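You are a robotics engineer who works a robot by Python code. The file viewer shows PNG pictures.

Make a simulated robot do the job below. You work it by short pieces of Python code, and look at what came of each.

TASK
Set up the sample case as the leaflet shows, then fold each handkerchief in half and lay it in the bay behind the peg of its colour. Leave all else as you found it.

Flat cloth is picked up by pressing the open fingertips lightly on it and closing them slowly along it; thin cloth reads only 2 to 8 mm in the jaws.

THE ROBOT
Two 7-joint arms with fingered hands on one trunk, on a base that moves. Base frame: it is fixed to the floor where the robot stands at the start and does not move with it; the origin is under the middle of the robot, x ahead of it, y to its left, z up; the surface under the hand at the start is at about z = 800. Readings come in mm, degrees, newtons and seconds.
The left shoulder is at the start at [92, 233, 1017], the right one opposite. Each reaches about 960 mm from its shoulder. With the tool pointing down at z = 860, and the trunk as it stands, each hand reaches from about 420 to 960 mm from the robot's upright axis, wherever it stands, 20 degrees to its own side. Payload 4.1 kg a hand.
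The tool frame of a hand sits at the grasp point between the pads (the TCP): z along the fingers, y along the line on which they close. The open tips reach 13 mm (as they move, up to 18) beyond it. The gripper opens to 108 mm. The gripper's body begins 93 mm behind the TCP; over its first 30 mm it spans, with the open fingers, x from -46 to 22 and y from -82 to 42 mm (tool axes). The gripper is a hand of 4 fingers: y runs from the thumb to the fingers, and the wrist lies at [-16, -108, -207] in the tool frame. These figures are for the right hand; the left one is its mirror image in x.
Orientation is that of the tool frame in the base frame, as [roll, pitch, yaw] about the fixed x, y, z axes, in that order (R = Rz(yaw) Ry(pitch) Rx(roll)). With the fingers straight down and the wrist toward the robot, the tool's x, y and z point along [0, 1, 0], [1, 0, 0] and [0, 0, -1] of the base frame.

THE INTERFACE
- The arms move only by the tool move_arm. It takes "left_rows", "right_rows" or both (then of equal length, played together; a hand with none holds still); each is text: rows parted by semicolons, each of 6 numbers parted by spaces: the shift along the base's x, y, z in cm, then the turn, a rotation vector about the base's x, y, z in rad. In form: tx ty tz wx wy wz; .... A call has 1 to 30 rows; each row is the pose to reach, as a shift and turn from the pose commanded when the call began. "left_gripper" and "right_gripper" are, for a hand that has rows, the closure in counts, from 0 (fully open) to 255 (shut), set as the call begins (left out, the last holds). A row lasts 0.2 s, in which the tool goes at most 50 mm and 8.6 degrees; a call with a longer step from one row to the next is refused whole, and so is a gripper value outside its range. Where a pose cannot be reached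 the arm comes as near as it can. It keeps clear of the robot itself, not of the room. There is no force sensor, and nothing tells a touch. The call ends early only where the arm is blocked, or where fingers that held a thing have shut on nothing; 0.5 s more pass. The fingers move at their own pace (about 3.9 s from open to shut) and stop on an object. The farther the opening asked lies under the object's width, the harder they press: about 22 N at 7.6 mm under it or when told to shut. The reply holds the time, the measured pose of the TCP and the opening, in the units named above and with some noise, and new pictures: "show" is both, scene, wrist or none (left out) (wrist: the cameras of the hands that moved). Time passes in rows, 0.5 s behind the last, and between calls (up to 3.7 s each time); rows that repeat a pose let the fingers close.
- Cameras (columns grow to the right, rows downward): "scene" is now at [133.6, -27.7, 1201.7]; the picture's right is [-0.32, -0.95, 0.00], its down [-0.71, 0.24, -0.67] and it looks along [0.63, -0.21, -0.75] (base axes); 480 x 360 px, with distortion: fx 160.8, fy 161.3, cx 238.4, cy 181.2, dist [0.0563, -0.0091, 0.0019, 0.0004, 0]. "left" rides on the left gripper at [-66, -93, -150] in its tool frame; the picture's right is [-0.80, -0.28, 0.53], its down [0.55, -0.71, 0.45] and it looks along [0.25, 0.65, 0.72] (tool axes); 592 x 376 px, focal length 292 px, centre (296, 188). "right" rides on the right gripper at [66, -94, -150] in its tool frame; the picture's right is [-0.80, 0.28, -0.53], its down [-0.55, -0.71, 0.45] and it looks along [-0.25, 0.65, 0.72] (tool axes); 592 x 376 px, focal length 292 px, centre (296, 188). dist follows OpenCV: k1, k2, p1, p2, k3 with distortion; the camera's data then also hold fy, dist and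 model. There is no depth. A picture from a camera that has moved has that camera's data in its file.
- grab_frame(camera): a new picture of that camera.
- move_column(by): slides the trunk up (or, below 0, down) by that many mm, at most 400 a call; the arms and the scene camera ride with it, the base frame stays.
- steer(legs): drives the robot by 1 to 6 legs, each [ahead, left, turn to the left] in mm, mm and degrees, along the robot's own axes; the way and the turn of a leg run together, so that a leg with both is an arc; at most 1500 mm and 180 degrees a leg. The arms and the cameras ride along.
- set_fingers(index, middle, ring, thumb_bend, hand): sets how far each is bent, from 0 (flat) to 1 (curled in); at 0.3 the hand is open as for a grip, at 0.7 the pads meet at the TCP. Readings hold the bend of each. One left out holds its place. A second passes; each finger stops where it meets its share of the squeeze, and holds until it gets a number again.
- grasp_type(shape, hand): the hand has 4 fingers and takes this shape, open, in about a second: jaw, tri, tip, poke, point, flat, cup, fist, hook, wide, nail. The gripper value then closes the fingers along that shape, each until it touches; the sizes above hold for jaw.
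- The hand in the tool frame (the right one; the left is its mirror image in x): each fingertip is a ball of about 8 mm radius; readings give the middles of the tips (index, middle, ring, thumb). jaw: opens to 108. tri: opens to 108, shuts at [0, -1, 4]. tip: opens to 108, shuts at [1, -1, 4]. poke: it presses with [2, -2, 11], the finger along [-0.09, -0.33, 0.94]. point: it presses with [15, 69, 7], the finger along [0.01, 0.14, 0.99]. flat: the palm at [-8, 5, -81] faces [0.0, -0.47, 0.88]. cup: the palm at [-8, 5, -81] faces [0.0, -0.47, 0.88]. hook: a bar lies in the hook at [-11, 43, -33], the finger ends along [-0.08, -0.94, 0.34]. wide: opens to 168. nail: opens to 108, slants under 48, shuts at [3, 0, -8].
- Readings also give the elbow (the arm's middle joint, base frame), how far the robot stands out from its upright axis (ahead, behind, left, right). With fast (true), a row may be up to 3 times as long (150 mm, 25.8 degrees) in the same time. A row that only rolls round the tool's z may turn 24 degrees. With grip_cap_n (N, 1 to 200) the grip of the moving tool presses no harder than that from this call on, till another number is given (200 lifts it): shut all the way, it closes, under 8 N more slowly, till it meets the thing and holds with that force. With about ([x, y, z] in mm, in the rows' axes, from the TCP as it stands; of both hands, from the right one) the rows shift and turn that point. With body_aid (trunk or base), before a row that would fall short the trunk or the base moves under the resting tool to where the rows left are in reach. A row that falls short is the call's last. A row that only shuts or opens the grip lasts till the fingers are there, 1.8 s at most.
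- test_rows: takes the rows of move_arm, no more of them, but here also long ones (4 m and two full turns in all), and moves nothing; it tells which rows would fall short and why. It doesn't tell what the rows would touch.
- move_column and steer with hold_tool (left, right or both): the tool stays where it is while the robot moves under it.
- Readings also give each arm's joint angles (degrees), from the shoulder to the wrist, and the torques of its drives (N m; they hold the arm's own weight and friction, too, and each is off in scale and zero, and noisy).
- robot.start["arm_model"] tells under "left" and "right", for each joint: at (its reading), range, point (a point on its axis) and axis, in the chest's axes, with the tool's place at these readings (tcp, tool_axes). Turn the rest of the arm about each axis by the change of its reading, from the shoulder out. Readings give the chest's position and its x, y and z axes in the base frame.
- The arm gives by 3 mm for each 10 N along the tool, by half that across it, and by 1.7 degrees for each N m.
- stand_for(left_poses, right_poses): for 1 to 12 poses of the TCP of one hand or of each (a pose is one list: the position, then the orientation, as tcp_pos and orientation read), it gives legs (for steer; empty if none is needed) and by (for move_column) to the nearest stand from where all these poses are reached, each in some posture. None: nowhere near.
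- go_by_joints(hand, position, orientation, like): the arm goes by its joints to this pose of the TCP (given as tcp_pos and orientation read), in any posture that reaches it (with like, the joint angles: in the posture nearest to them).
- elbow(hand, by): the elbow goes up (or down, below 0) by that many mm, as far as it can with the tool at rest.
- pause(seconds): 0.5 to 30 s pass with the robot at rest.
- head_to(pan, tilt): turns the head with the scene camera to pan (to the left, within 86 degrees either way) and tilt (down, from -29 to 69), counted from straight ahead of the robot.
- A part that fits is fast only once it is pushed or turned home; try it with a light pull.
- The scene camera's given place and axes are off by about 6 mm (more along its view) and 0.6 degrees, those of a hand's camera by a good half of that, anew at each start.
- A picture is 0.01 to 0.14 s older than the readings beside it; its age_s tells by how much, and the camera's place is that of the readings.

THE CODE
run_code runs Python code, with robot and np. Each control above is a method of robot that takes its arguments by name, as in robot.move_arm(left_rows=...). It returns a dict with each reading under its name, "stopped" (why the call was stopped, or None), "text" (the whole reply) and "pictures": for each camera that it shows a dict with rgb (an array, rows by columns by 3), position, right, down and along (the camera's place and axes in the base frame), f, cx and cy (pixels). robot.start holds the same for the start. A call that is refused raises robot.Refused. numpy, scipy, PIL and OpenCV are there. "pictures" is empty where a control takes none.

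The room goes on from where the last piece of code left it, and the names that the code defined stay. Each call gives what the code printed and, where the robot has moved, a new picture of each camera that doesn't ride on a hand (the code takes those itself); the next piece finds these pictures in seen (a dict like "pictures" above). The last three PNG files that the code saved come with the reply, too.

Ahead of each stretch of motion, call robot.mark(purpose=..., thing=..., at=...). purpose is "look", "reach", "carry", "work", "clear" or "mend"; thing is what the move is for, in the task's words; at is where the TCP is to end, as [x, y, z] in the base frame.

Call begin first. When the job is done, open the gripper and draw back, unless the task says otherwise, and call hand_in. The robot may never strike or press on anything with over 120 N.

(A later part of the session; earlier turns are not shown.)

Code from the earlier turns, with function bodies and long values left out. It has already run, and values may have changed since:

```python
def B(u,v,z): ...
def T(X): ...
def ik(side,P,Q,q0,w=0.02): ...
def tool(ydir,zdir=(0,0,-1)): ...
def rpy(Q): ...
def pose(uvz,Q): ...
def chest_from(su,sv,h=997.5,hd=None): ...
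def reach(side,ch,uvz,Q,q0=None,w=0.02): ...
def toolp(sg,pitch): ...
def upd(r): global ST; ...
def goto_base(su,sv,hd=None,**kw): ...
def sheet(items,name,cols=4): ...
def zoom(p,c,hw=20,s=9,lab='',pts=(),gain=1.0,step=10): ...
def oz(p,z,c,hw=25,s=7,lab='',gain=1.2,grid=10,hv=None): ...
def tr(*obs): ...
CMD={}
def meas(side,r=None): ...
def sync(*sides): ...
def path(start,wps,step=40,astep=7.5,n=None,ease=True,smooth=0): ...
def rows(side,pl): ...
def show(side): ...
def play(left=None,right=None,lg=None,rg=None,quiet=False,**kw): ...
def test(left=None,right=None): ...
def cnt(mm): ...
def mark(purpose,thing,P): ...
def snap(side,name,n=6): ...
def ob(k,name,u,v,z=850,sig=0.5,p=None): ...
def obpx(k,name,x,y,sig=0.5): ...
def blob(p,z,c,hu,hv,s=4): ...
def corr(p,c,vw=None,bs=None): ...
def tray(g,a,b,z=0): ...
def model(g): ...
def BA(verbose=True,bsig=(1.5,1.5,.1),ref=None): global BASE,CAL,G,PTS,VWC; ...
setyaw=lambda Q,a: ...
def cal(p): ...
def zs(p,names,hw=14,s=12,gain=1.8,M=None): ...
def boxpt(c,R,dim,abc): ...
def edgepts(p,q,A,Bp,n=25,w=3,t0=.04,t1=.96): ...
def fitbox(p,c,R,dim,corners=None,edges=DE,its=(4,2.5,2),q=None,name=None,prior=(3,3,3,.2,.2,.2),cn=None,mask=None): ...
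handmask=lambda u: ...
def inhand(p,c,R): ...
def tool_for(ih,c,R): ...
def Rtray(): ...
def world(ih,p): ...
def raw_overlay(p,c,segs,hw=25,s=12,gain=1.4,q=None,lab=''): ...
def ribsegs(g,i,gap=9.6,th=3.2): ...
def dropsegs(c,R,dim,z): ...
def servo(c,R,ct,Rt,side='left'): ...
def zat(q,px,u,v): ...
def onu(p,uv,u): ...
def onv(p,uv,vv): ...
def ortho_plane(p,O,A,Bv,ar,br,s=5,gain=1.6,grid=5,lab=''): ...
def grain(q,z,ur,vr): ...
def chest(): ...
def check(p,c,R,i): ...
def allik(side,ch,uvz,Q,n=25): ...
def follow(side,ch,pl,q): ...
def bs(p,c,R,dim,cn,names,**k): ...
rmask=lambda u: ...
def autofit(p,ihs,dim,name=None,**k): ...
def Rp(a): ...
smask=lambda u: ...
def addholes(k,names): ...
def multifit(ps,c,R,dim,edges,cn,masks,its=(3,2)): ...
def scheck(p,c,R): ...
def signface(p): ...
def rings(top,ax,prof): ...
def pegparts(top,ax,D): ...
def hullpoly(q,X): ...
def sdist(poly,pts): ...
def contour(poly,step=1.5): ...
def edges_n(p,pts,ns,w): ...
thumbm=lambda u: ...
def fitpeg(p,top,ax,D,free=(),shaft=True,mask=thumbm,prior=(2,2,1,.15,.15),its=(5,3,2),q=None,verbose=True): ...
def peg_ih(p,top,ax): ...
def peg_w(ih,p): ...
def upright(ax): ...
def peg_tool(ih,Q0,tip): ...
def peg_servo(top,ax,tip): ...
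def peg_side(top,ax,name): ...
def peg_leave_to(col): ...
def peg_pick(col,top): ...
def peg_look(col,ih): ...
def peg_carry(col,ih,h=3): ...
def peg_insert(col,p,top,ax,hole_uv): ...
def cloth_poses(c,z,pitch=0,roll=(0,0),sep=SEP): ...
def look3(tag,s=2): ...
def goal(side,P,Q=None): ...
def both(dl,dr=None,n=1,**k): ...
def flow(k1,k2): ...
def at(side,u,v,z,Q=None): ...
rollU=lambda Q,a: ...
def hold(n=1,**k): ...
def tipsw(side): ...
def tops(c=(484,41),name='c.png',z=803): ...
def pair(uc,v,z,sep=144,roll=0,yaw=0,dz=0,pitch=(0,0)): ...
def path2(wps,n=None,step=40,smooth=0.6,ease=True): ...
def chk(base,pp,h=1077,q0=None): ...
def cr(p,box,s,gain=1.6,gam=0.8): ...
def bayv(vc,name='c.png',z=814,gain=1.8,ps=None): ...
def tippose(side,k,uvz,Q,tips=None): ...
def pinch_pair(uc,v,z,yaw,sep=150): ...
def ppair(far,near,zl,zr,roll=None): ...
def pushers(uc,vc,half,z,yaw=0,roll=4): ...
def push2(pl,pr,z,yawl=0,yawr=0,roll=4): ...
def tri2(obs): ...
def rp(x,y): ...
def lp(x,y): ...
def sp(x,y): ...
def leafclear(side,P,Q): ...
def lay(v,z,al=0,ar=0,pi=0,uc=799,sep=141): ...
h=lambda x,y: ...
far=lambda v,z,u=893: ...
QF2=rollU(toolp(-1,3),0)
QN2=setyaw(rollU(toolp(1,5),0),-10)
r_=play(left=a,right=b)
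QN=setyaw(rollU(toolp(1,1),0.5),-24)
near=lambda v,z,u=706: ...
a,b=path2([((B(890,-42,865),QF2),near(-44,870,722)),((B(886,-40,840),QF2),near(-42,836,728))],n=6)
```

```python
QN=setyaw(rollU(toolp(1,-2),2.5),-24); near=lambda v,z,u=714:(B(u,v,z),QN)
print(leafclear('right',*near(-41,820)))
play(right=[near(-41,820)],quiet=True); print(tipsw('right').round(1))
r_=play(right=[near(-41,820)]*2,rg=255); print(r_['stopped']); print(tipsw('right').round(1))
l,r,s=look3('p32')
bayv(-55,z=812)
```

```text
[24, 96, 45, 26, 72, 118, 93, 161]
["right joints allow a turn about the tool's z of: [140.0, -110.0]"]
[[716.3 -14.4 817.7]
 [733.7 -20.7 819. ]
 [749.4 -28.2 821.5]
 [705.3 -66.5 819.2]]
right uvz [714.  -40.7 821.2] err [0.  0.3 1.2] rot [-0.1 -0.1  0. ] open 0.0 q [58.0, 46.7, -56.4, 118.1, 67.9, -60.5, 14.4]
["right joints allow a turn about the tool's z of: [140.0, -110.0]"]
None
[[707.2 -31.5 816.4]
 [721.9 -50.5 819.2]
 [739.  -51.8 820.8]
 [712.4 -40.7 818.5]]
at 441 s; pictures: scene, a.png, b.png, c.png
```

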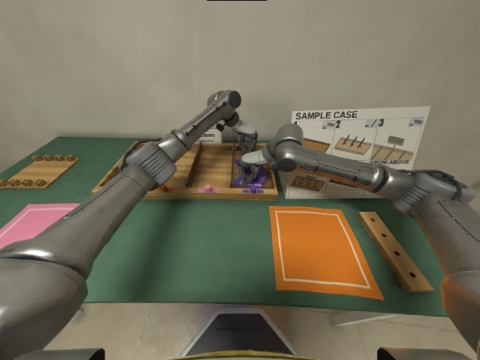

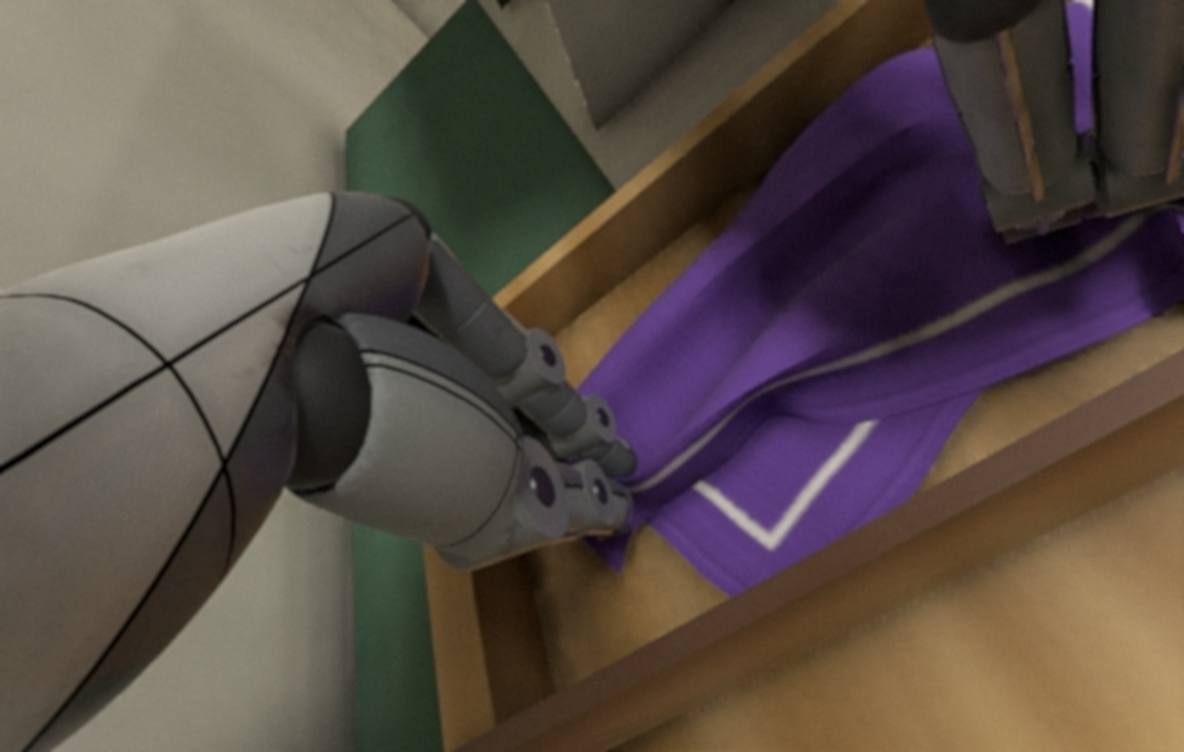

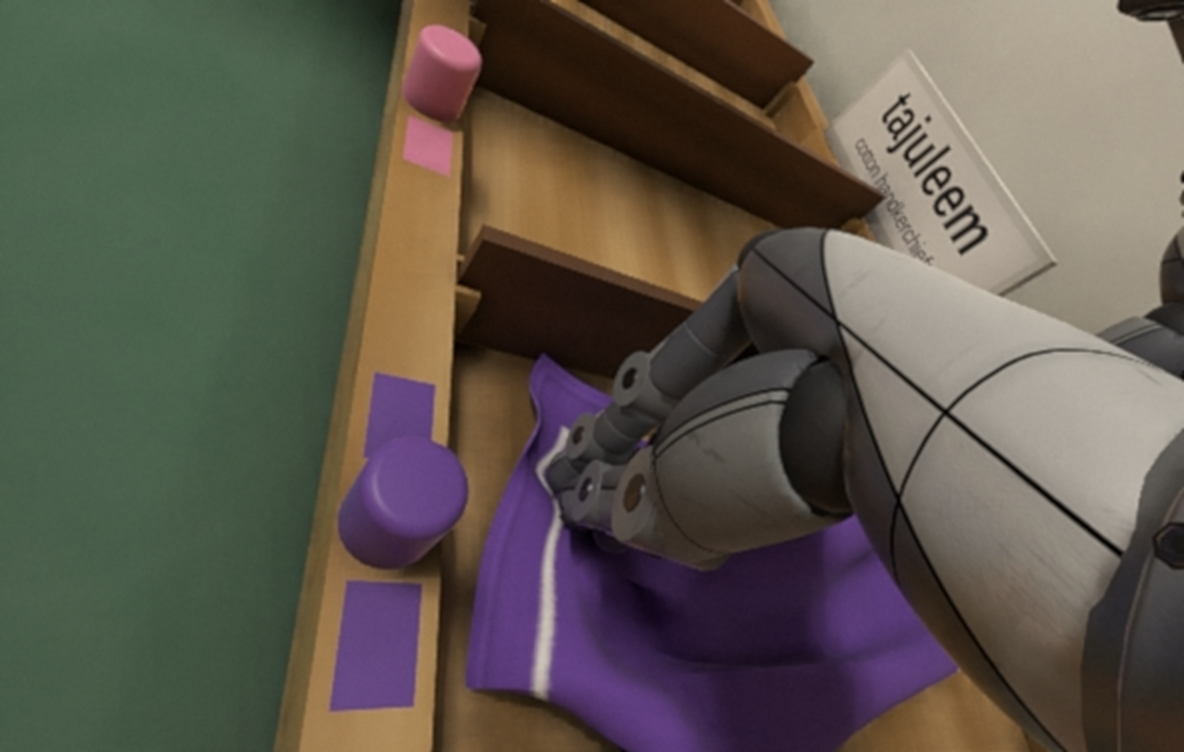

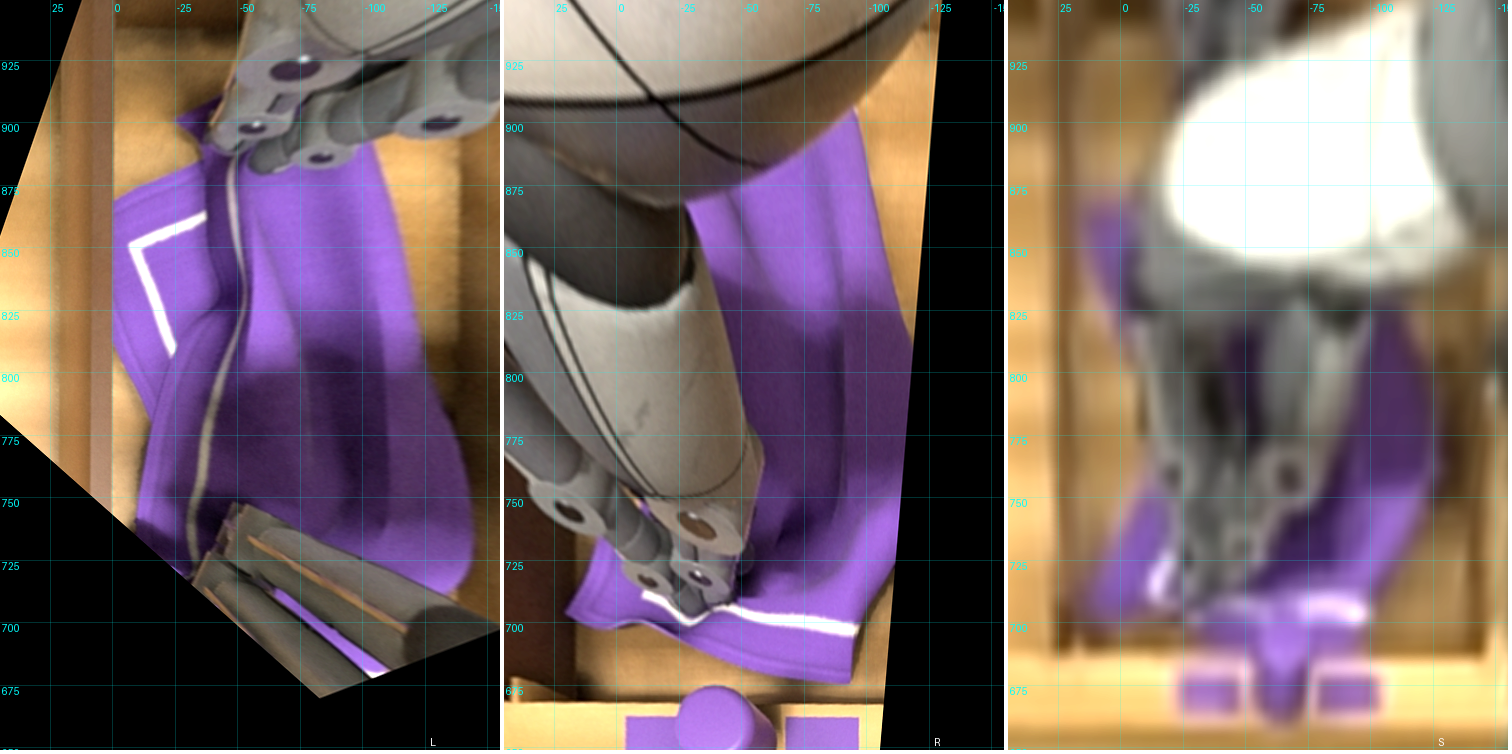

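```python
QN=setyaw(rollU(toolp(1,-3),0.3),-27); near=lambda v,z,u=714:(B(u,v,z),QN)
print(leafclear('right',*near(-41,820,724)),leafclear('right',*near(-58,820,706)))
mark('mend','purple handkerchief',near(-41,820,708)[0])
play(right=[near(-41,828),near(-42,834,718),near(-42,834,724),near(-41,830,724)],rg=cnt(36),quiet=True)
l,r,s=look3('p33')
bayv(-55,z=812)
```

```text
[20, 96, 49, 27, 76, 122, 97, 165] [30, 99, 32, 21, 58, 101, 76, 143]
["right joints allow a turn about the tool's z of: [130.0, -100.0]"]
at 442 s; pictures: scene, a.png, b.png, c.png
```

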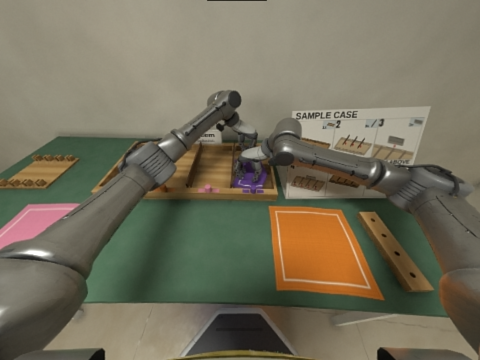

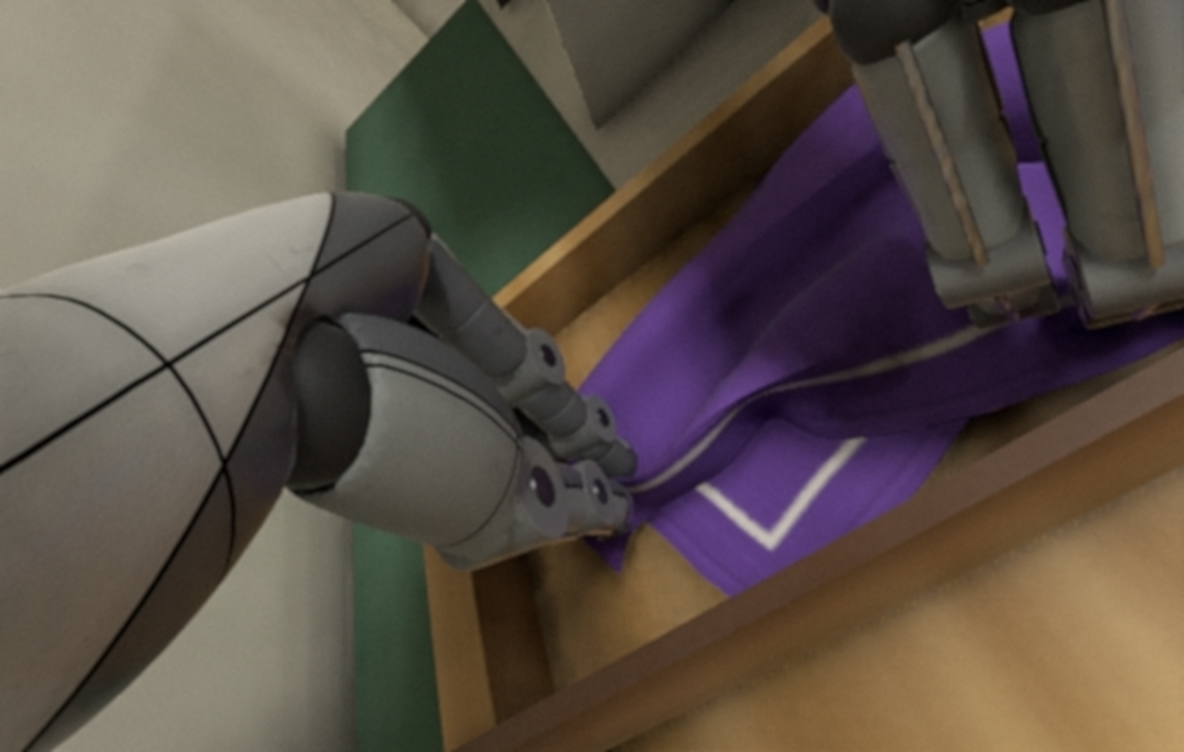

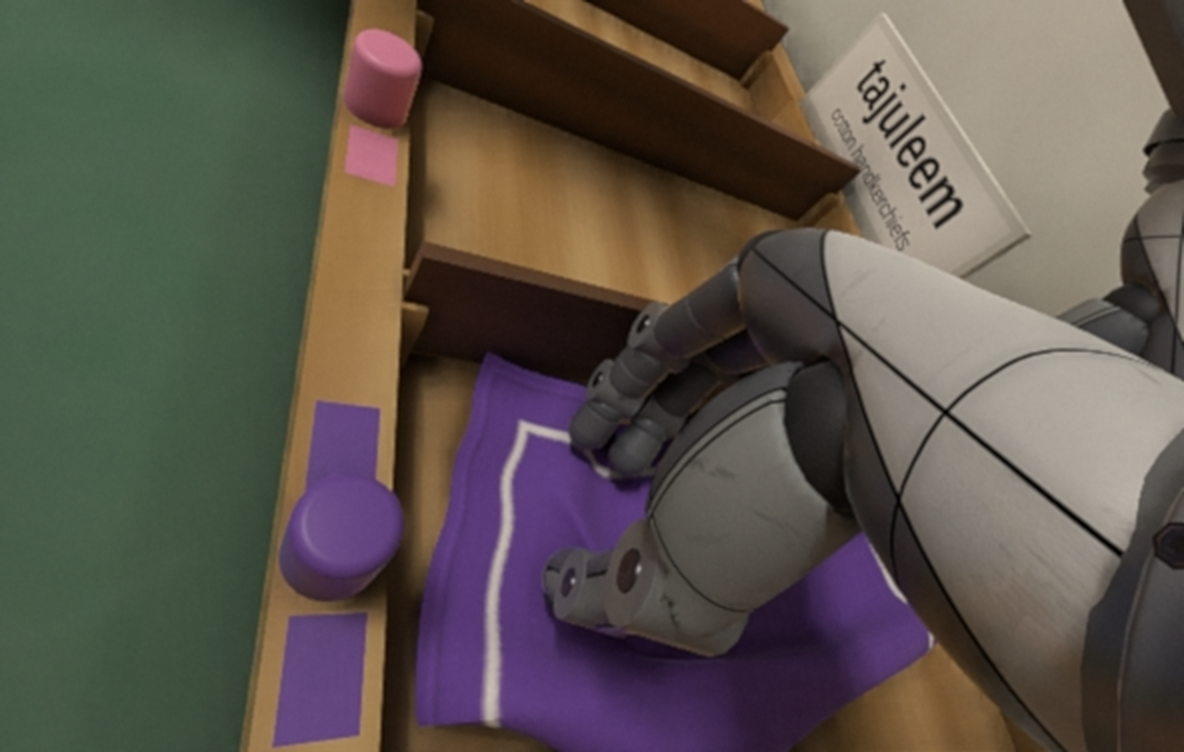

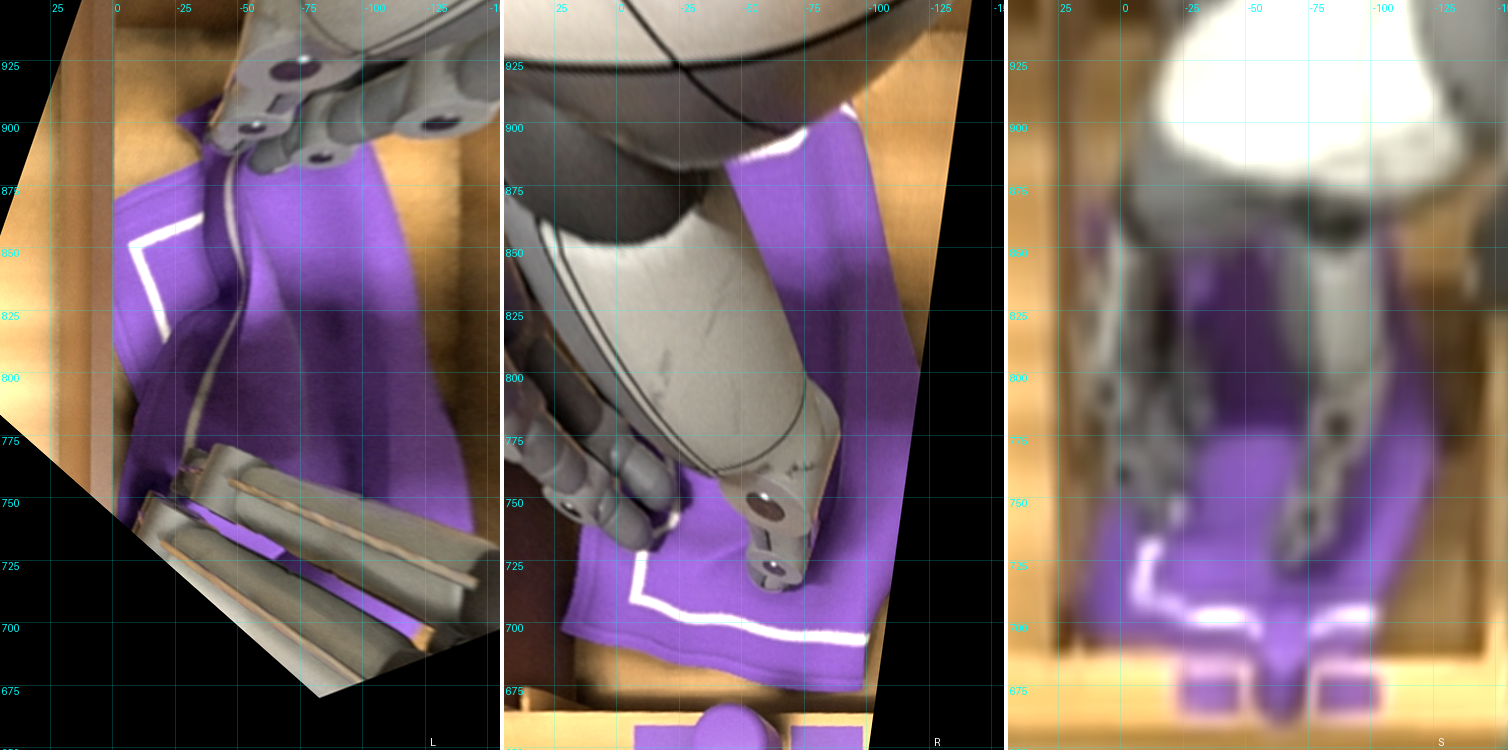

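```python
play(right=path(CMD['right'],[near(-41,819.5,722)],n=1),quiet=True); print(tipsw('right').round(1))
play(right=path(CMD['right'],[near(-59,819.5,714)],n=3),quiet=True); print(tipsw('right').round(1))
play(right=[near(-57,828,714),near(-45,828,715),near(-44,822,715),near(-44,818.6,715)]); print(tipsw('right').round(1))
l,r,s=look3('p34')
bayv(-55,z=812)
```

```text
["right joints allow a turn about the tool's z of: [130.0, -100.0]"]
[[725.8 -13.9 817.2]
 [741.9 -23.3 817.9]
 [757.9 -29.5 820. ]
 [712.2 -65.1 818.7]]
["right joints allow a turn about the tool's z of: [140.0, -120.0]"]
[[718.4 -30.8 817.7]
 [734.7 -39.8 817.9]
 [750.5 -46.4 820.5]
 [705.2 -80.4 818.5]]
right uvz [714.7 -44.1 821.9] err [-0.3 -0.1  3.3] rot [ 0.2 -0.1 -0.1] open 35.0 q [59.1, 46.8, -57.3, 117.7, 67.7, -61.9, 18.3]
["right joints allow a turn about the tool's z of: [140.0, -110.0]"]
[[718.5 -17.2 817.2]
 [734.  -25.3 817.6]
 [750.5 -32.9 819.9]
 [703.9 -69.  819.1]]
at 445 s; pictures: scene, a.png, b.png, c.png
```

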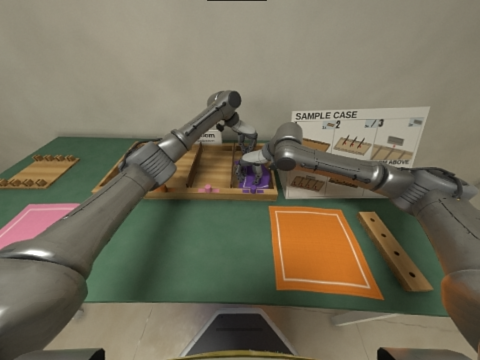

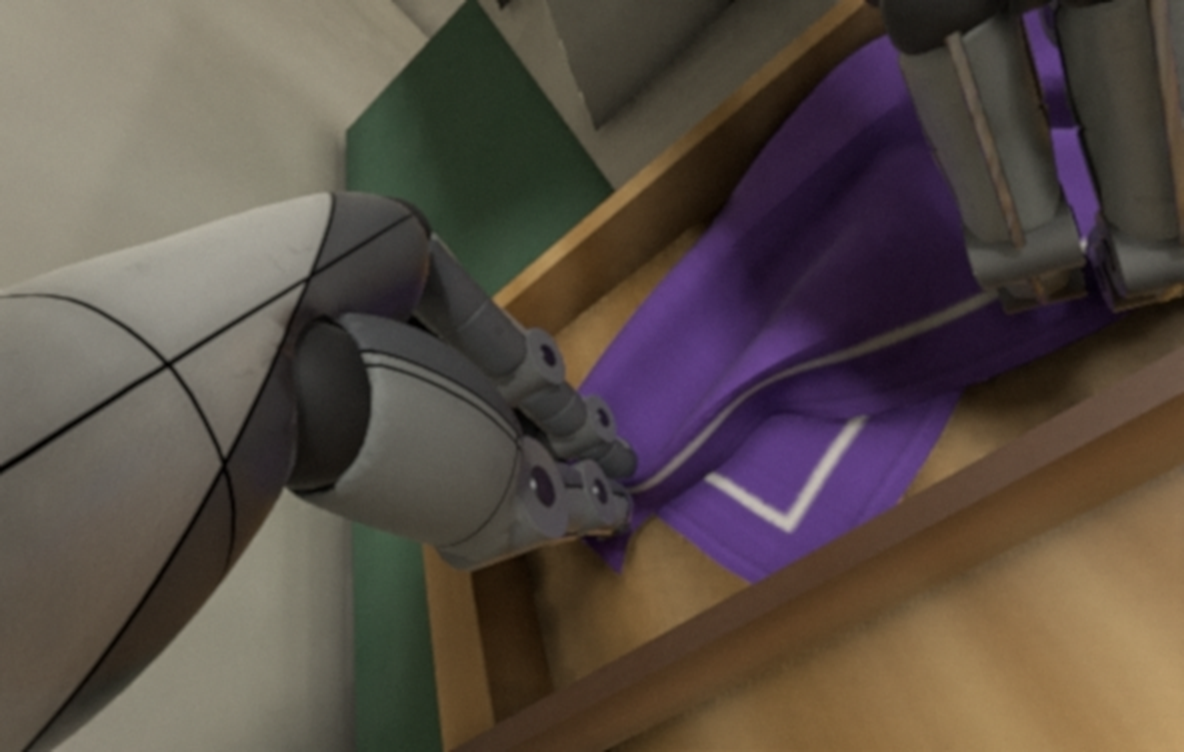

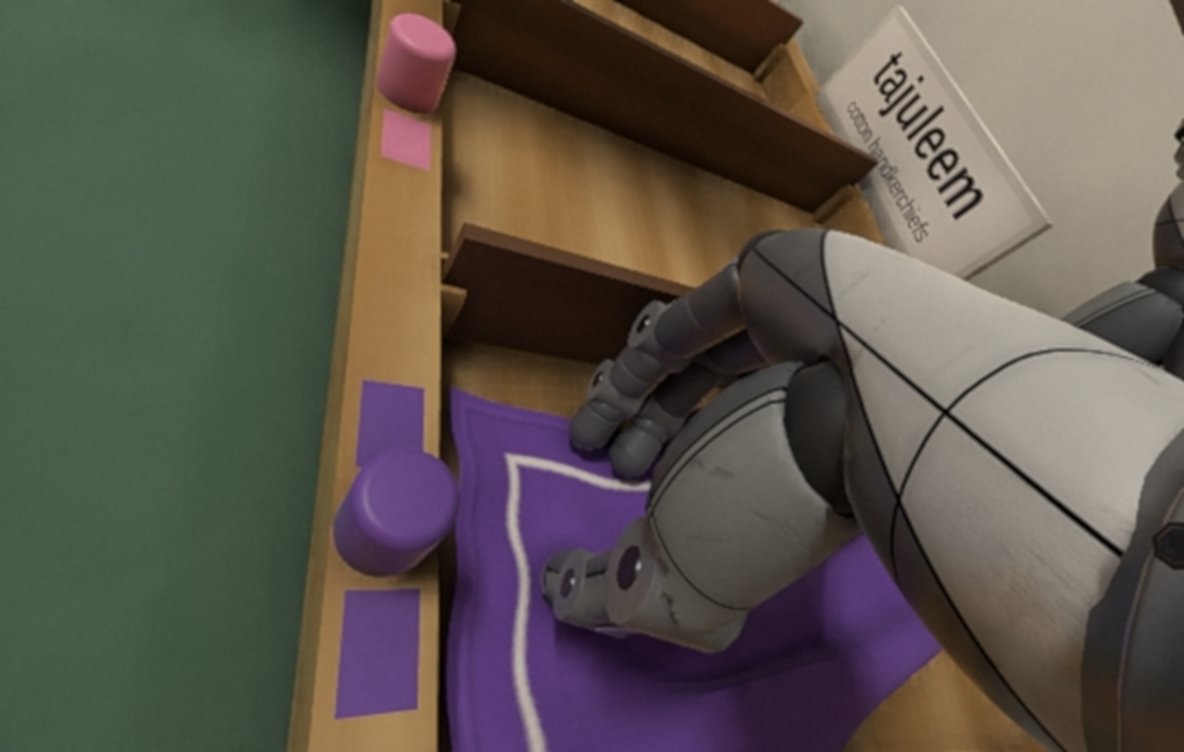

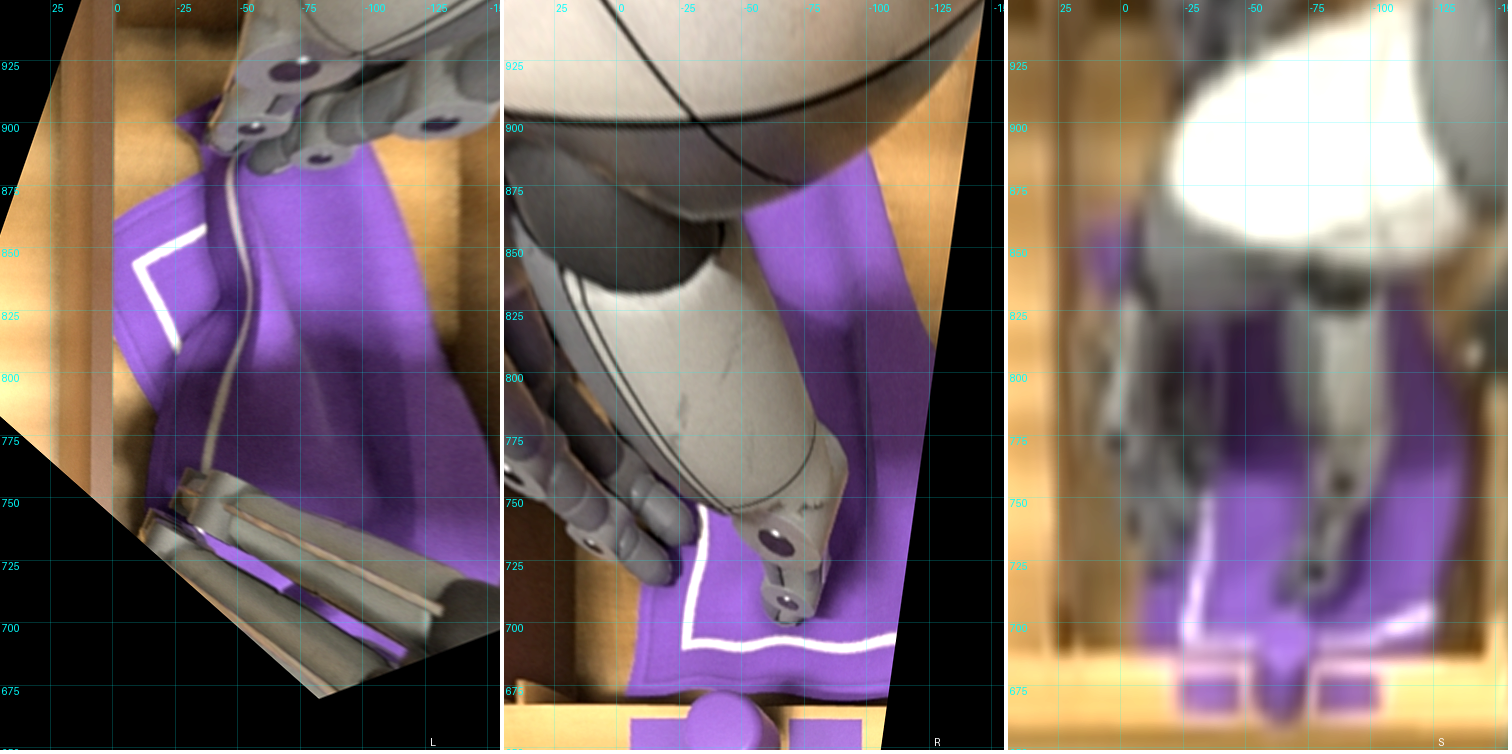

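```python
r_=play(right=[CMD['right']]*2,rg=cnt(16)); print(r_['stopped']); print(tipsw('right').round(1))
l,r,s=look3('p35')
cr(r,(200,160,380,340),5).save('c.png')
```

```text
right uvz [715.4 -43.1 820.4] err [0.4 0.9 1.8] rot [ 0.3 -0.1 -0.1] open 11.2 q [58.9, 46.7, -57.3, 117.7, 67.4, -61.7, 18.3]
["right joints allow a turn about the tool's z of: [140.0, -110.0]"]
None
[[711.7 -32.9 816.4]
 [729.6 -38.1 817.5]
 [742.3 -48.3 819. ]
 [709.7 -52.1 819.8]]
at 447 s; pictures: scene, a.png, b.png, c.png
```

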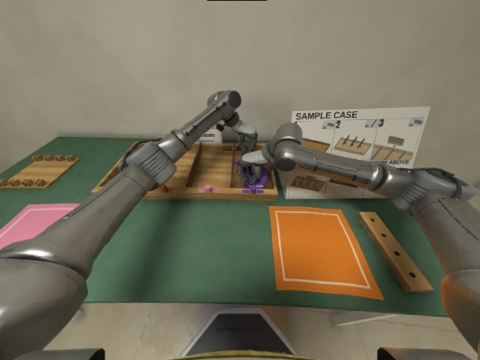

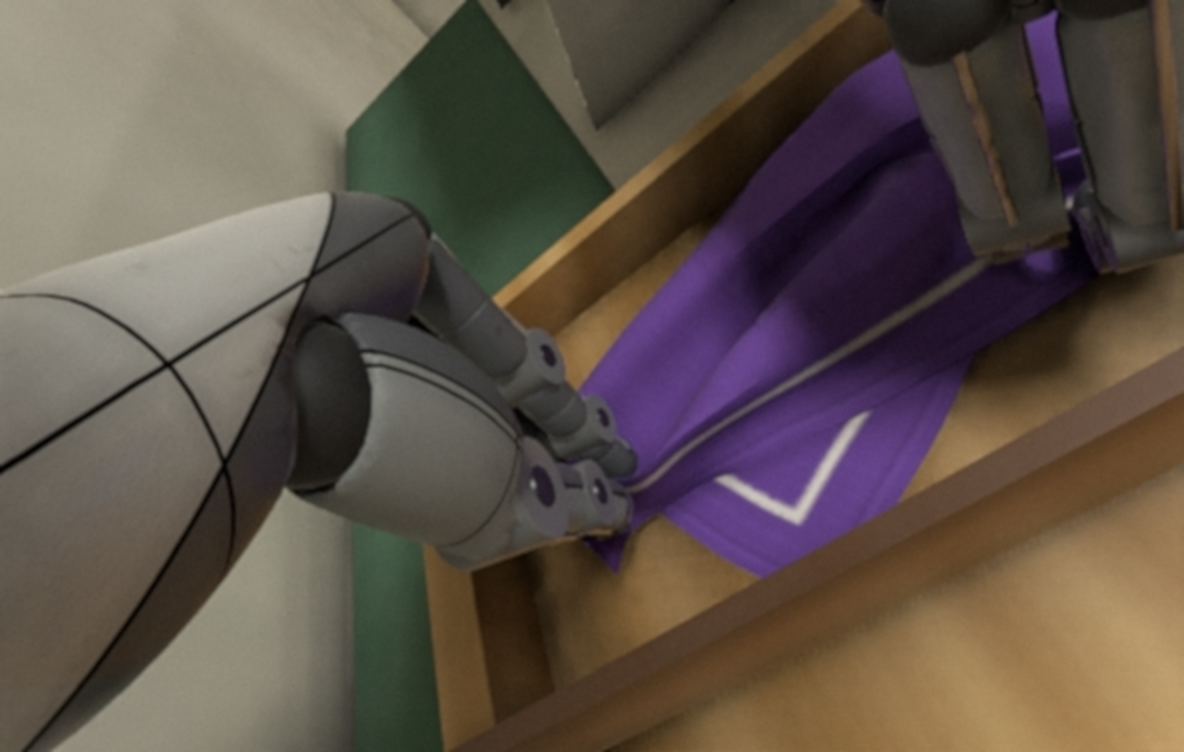

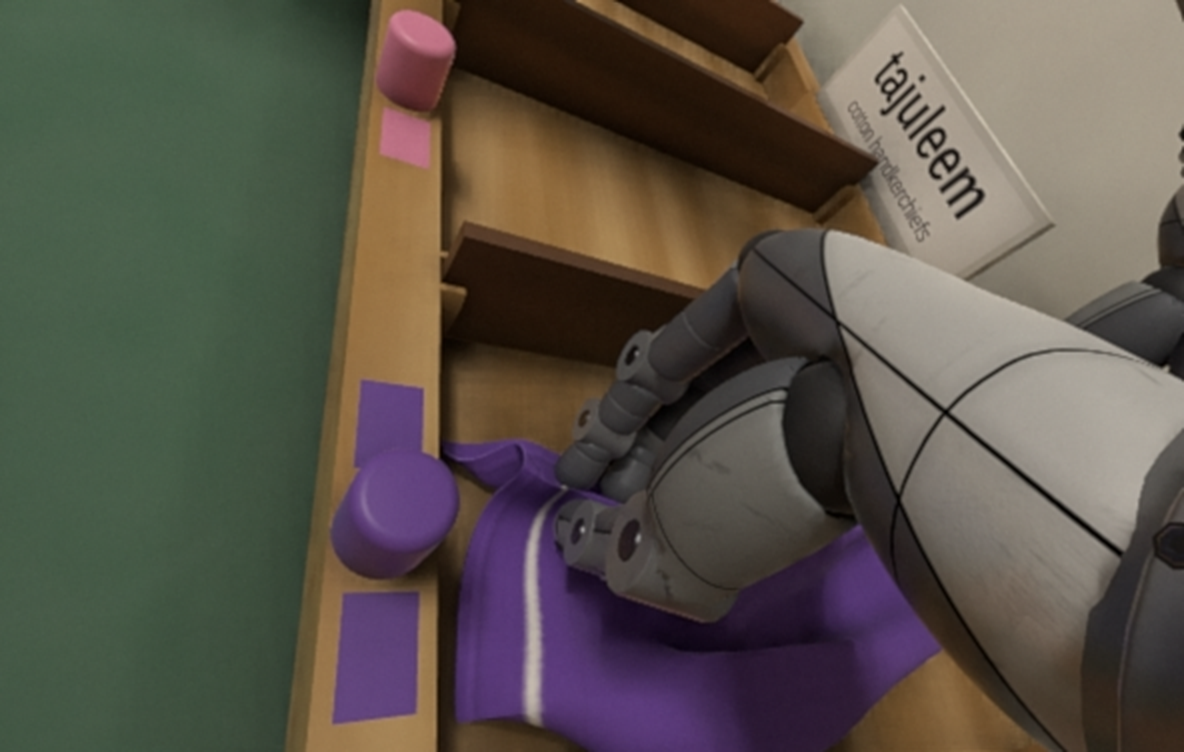

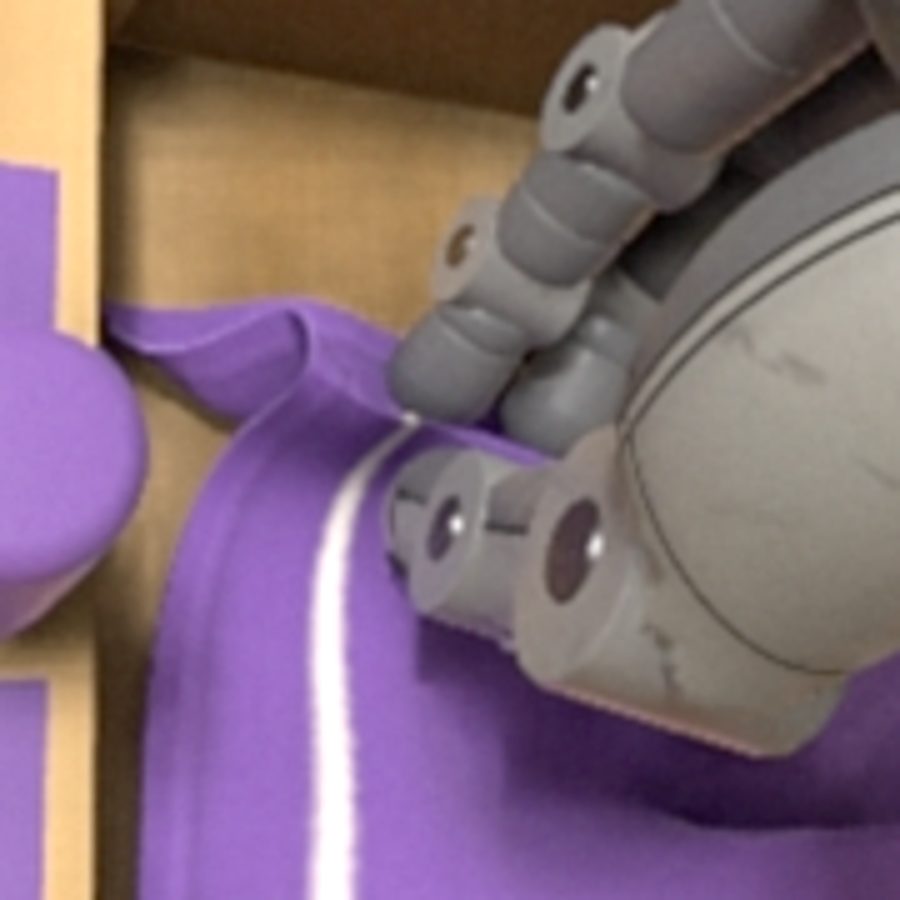

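```python
r_=play(right=[near(-44,820,715)]*2,rg=255); print(r_['stopped']); print(tipsw('right').round(1))
QN2=setyaw(rollU(toolp(1,0),0),-16)
mark('mend','purple handkerchief',B(895,-10,1060))
a,b=path2([((B(887,-41,852),QF2),near(-44,845,715)),((B(890,-42,895),QF2),(B(715,-44,895),QN2))],step=25)
r_=play(left=a,right=b); print(r_['stopped'])
l,r,s=look3('p36')
bayv(-55,z=812)
```

```text
right uvz [715.3 -43.8 820.9] err [0.3 0.2 0.9] rot [ 0.2 -0.  -0.1] open 5.3 q [59.0, 46.8, -57.3, 117.7, 67.7, -61.8, 18.2]
["right joints allow a turn about the tool's z of: [140.0, -110.0]"]
None
[[713.2 -33.1 816.6]
 [727.2 -40.8 818.2]
 [741.6 -50.9 819.8]
 [710.7 -50.  818.5]]
left uvz [889.4 -43.  894.8] err [-0.6 -1.  -0.2] rot [ 0.1 -0.   0. ] open 0.0 q [78.6, 17.1, -39.1, 55.3, 85.3, -81.8, -46.3]
right uvz [715.2 -43.8 894.7] err [ 0.2  0.2 -0.3] rot [-0.1 -0.1 -0.1] open 0.0 q [67.1, 48.6, -53.4, 117.1, 81.6, -66.2, 6.4]
["left joints allow a turn about the tool's z of: [10.0, -80.0]", "right joints allow a turn about the tool's z of: [130.0, -90.0]"]
None
at 450 s; pictures: scene, a.png, b.png, c.png
```

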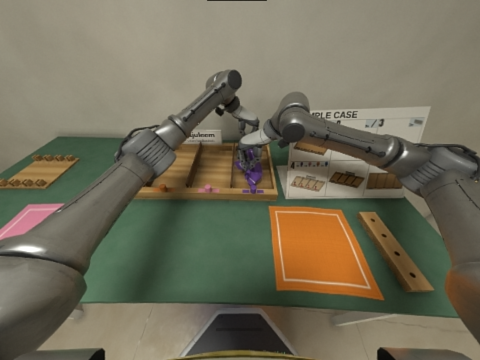

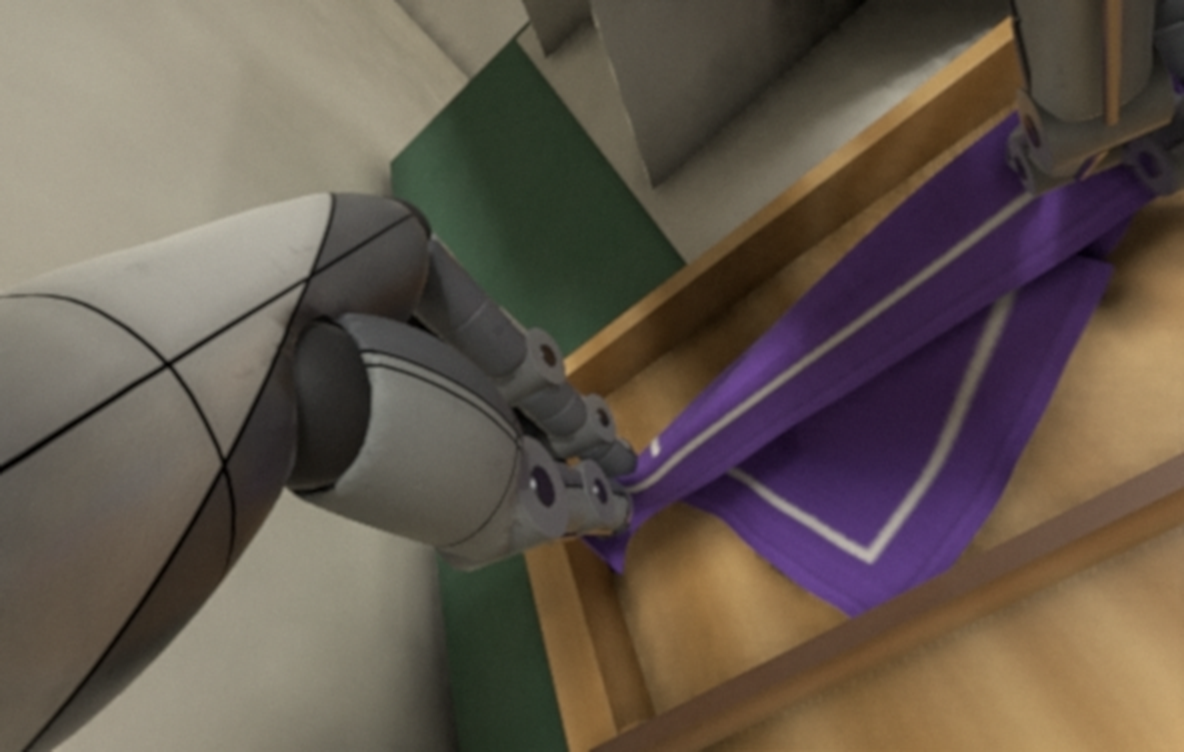

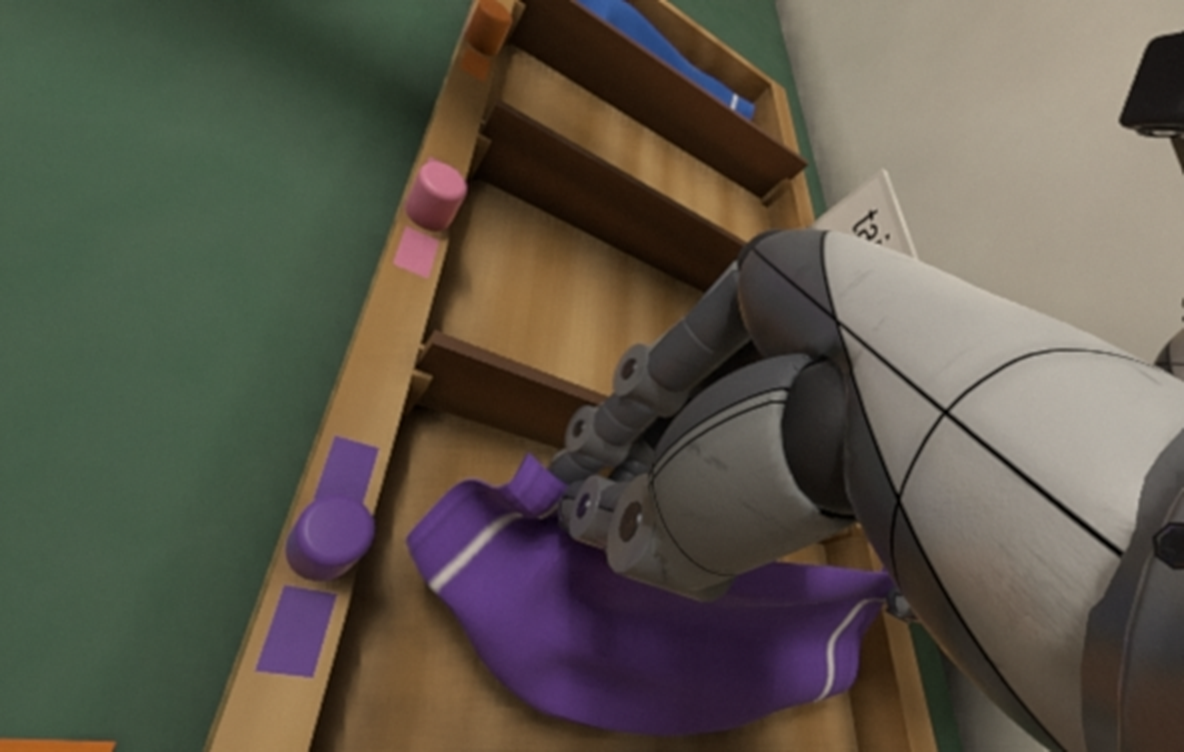

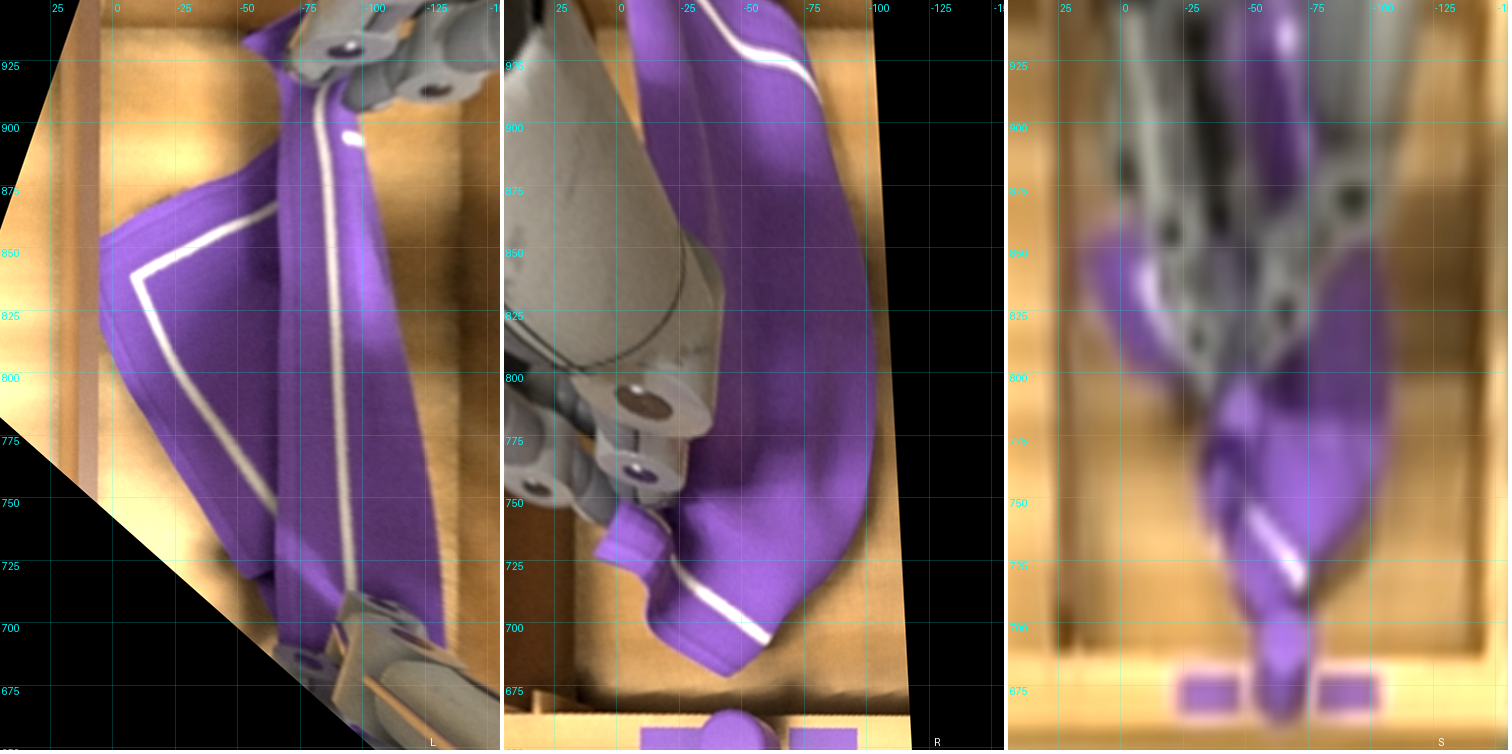

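```python
def sheetp(v,z,dz=0,dv=0,al=0,ar=0,pl=6,pr=0,yr=-10,uf=891,un=715):
    return (B(uf,v+dv,z+dz),rollU(toolp(-1,pl),al)),(B(un,v,z),setyaw(rollU(toolp(1,pr),ar),yr))
w=[sheetp(-40,960,pl=5,yr=-14),sheetp(-15,1062,pl=8)]
for pp in w: print([(np.round(q).astype(int).tolist(),round(float(e),1)) for q,e in chk((120.6,-20.6),pp)],leafclear('right',*pp[1]))
a,b=path2(w,step=32)
r_=play(left=a,right=b); print(r_['stopped'])
```

```text
[([82, 20, -37, 57, 86, -85, -44], 0.0), ([73, 47, -51, 113, 89, -70, 3], 0.0)] [89, 145, 71, 73, 88, 128, 94, 158]
[([89, 24, -35, 56, 89, -90, -43], 0.0), ([84, 43, -45, 105, 99, -78, 1], 0.0)] [178, 200, 131, 150, 136, 176, 137, 193]
left uvz [ 890.8  -15.5 1062.5] err [-0.2 -0.5  0.5] rot [-0.1 -0.  -0. ] open 0.0 q [90.6, 22.9, -35.1, 55.5, 89.3, -89.6, -43.4]
right uvz [ 715.4  -14.7 1061.9] err [ 0.4  0.3 -0.1] rot [ 0.   0.1 -0.1] open 0.0 q [83.8, 45.7, -45.1, 106.9, 99.7, -77.7, 2.3]
["left joints allow a turn about the tool's z of: [10.0, -70.0]", "right joints allow a turn about the tool's z of: [120.0, -80.0]"]
None
at 453 s; pictures: scene
```

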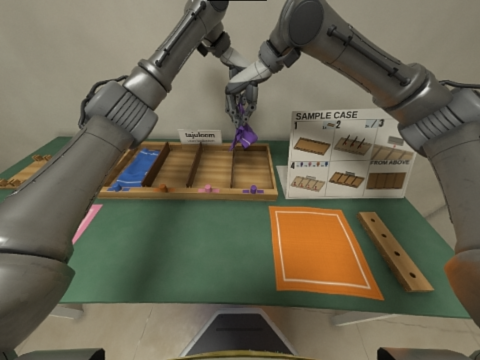

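```python
l,r,s=look3('p37')
cr(s,(190,100,300,210),8).save('c.png')
```

```text
at 453 s; pictures: a.png, b.png, c.png
```

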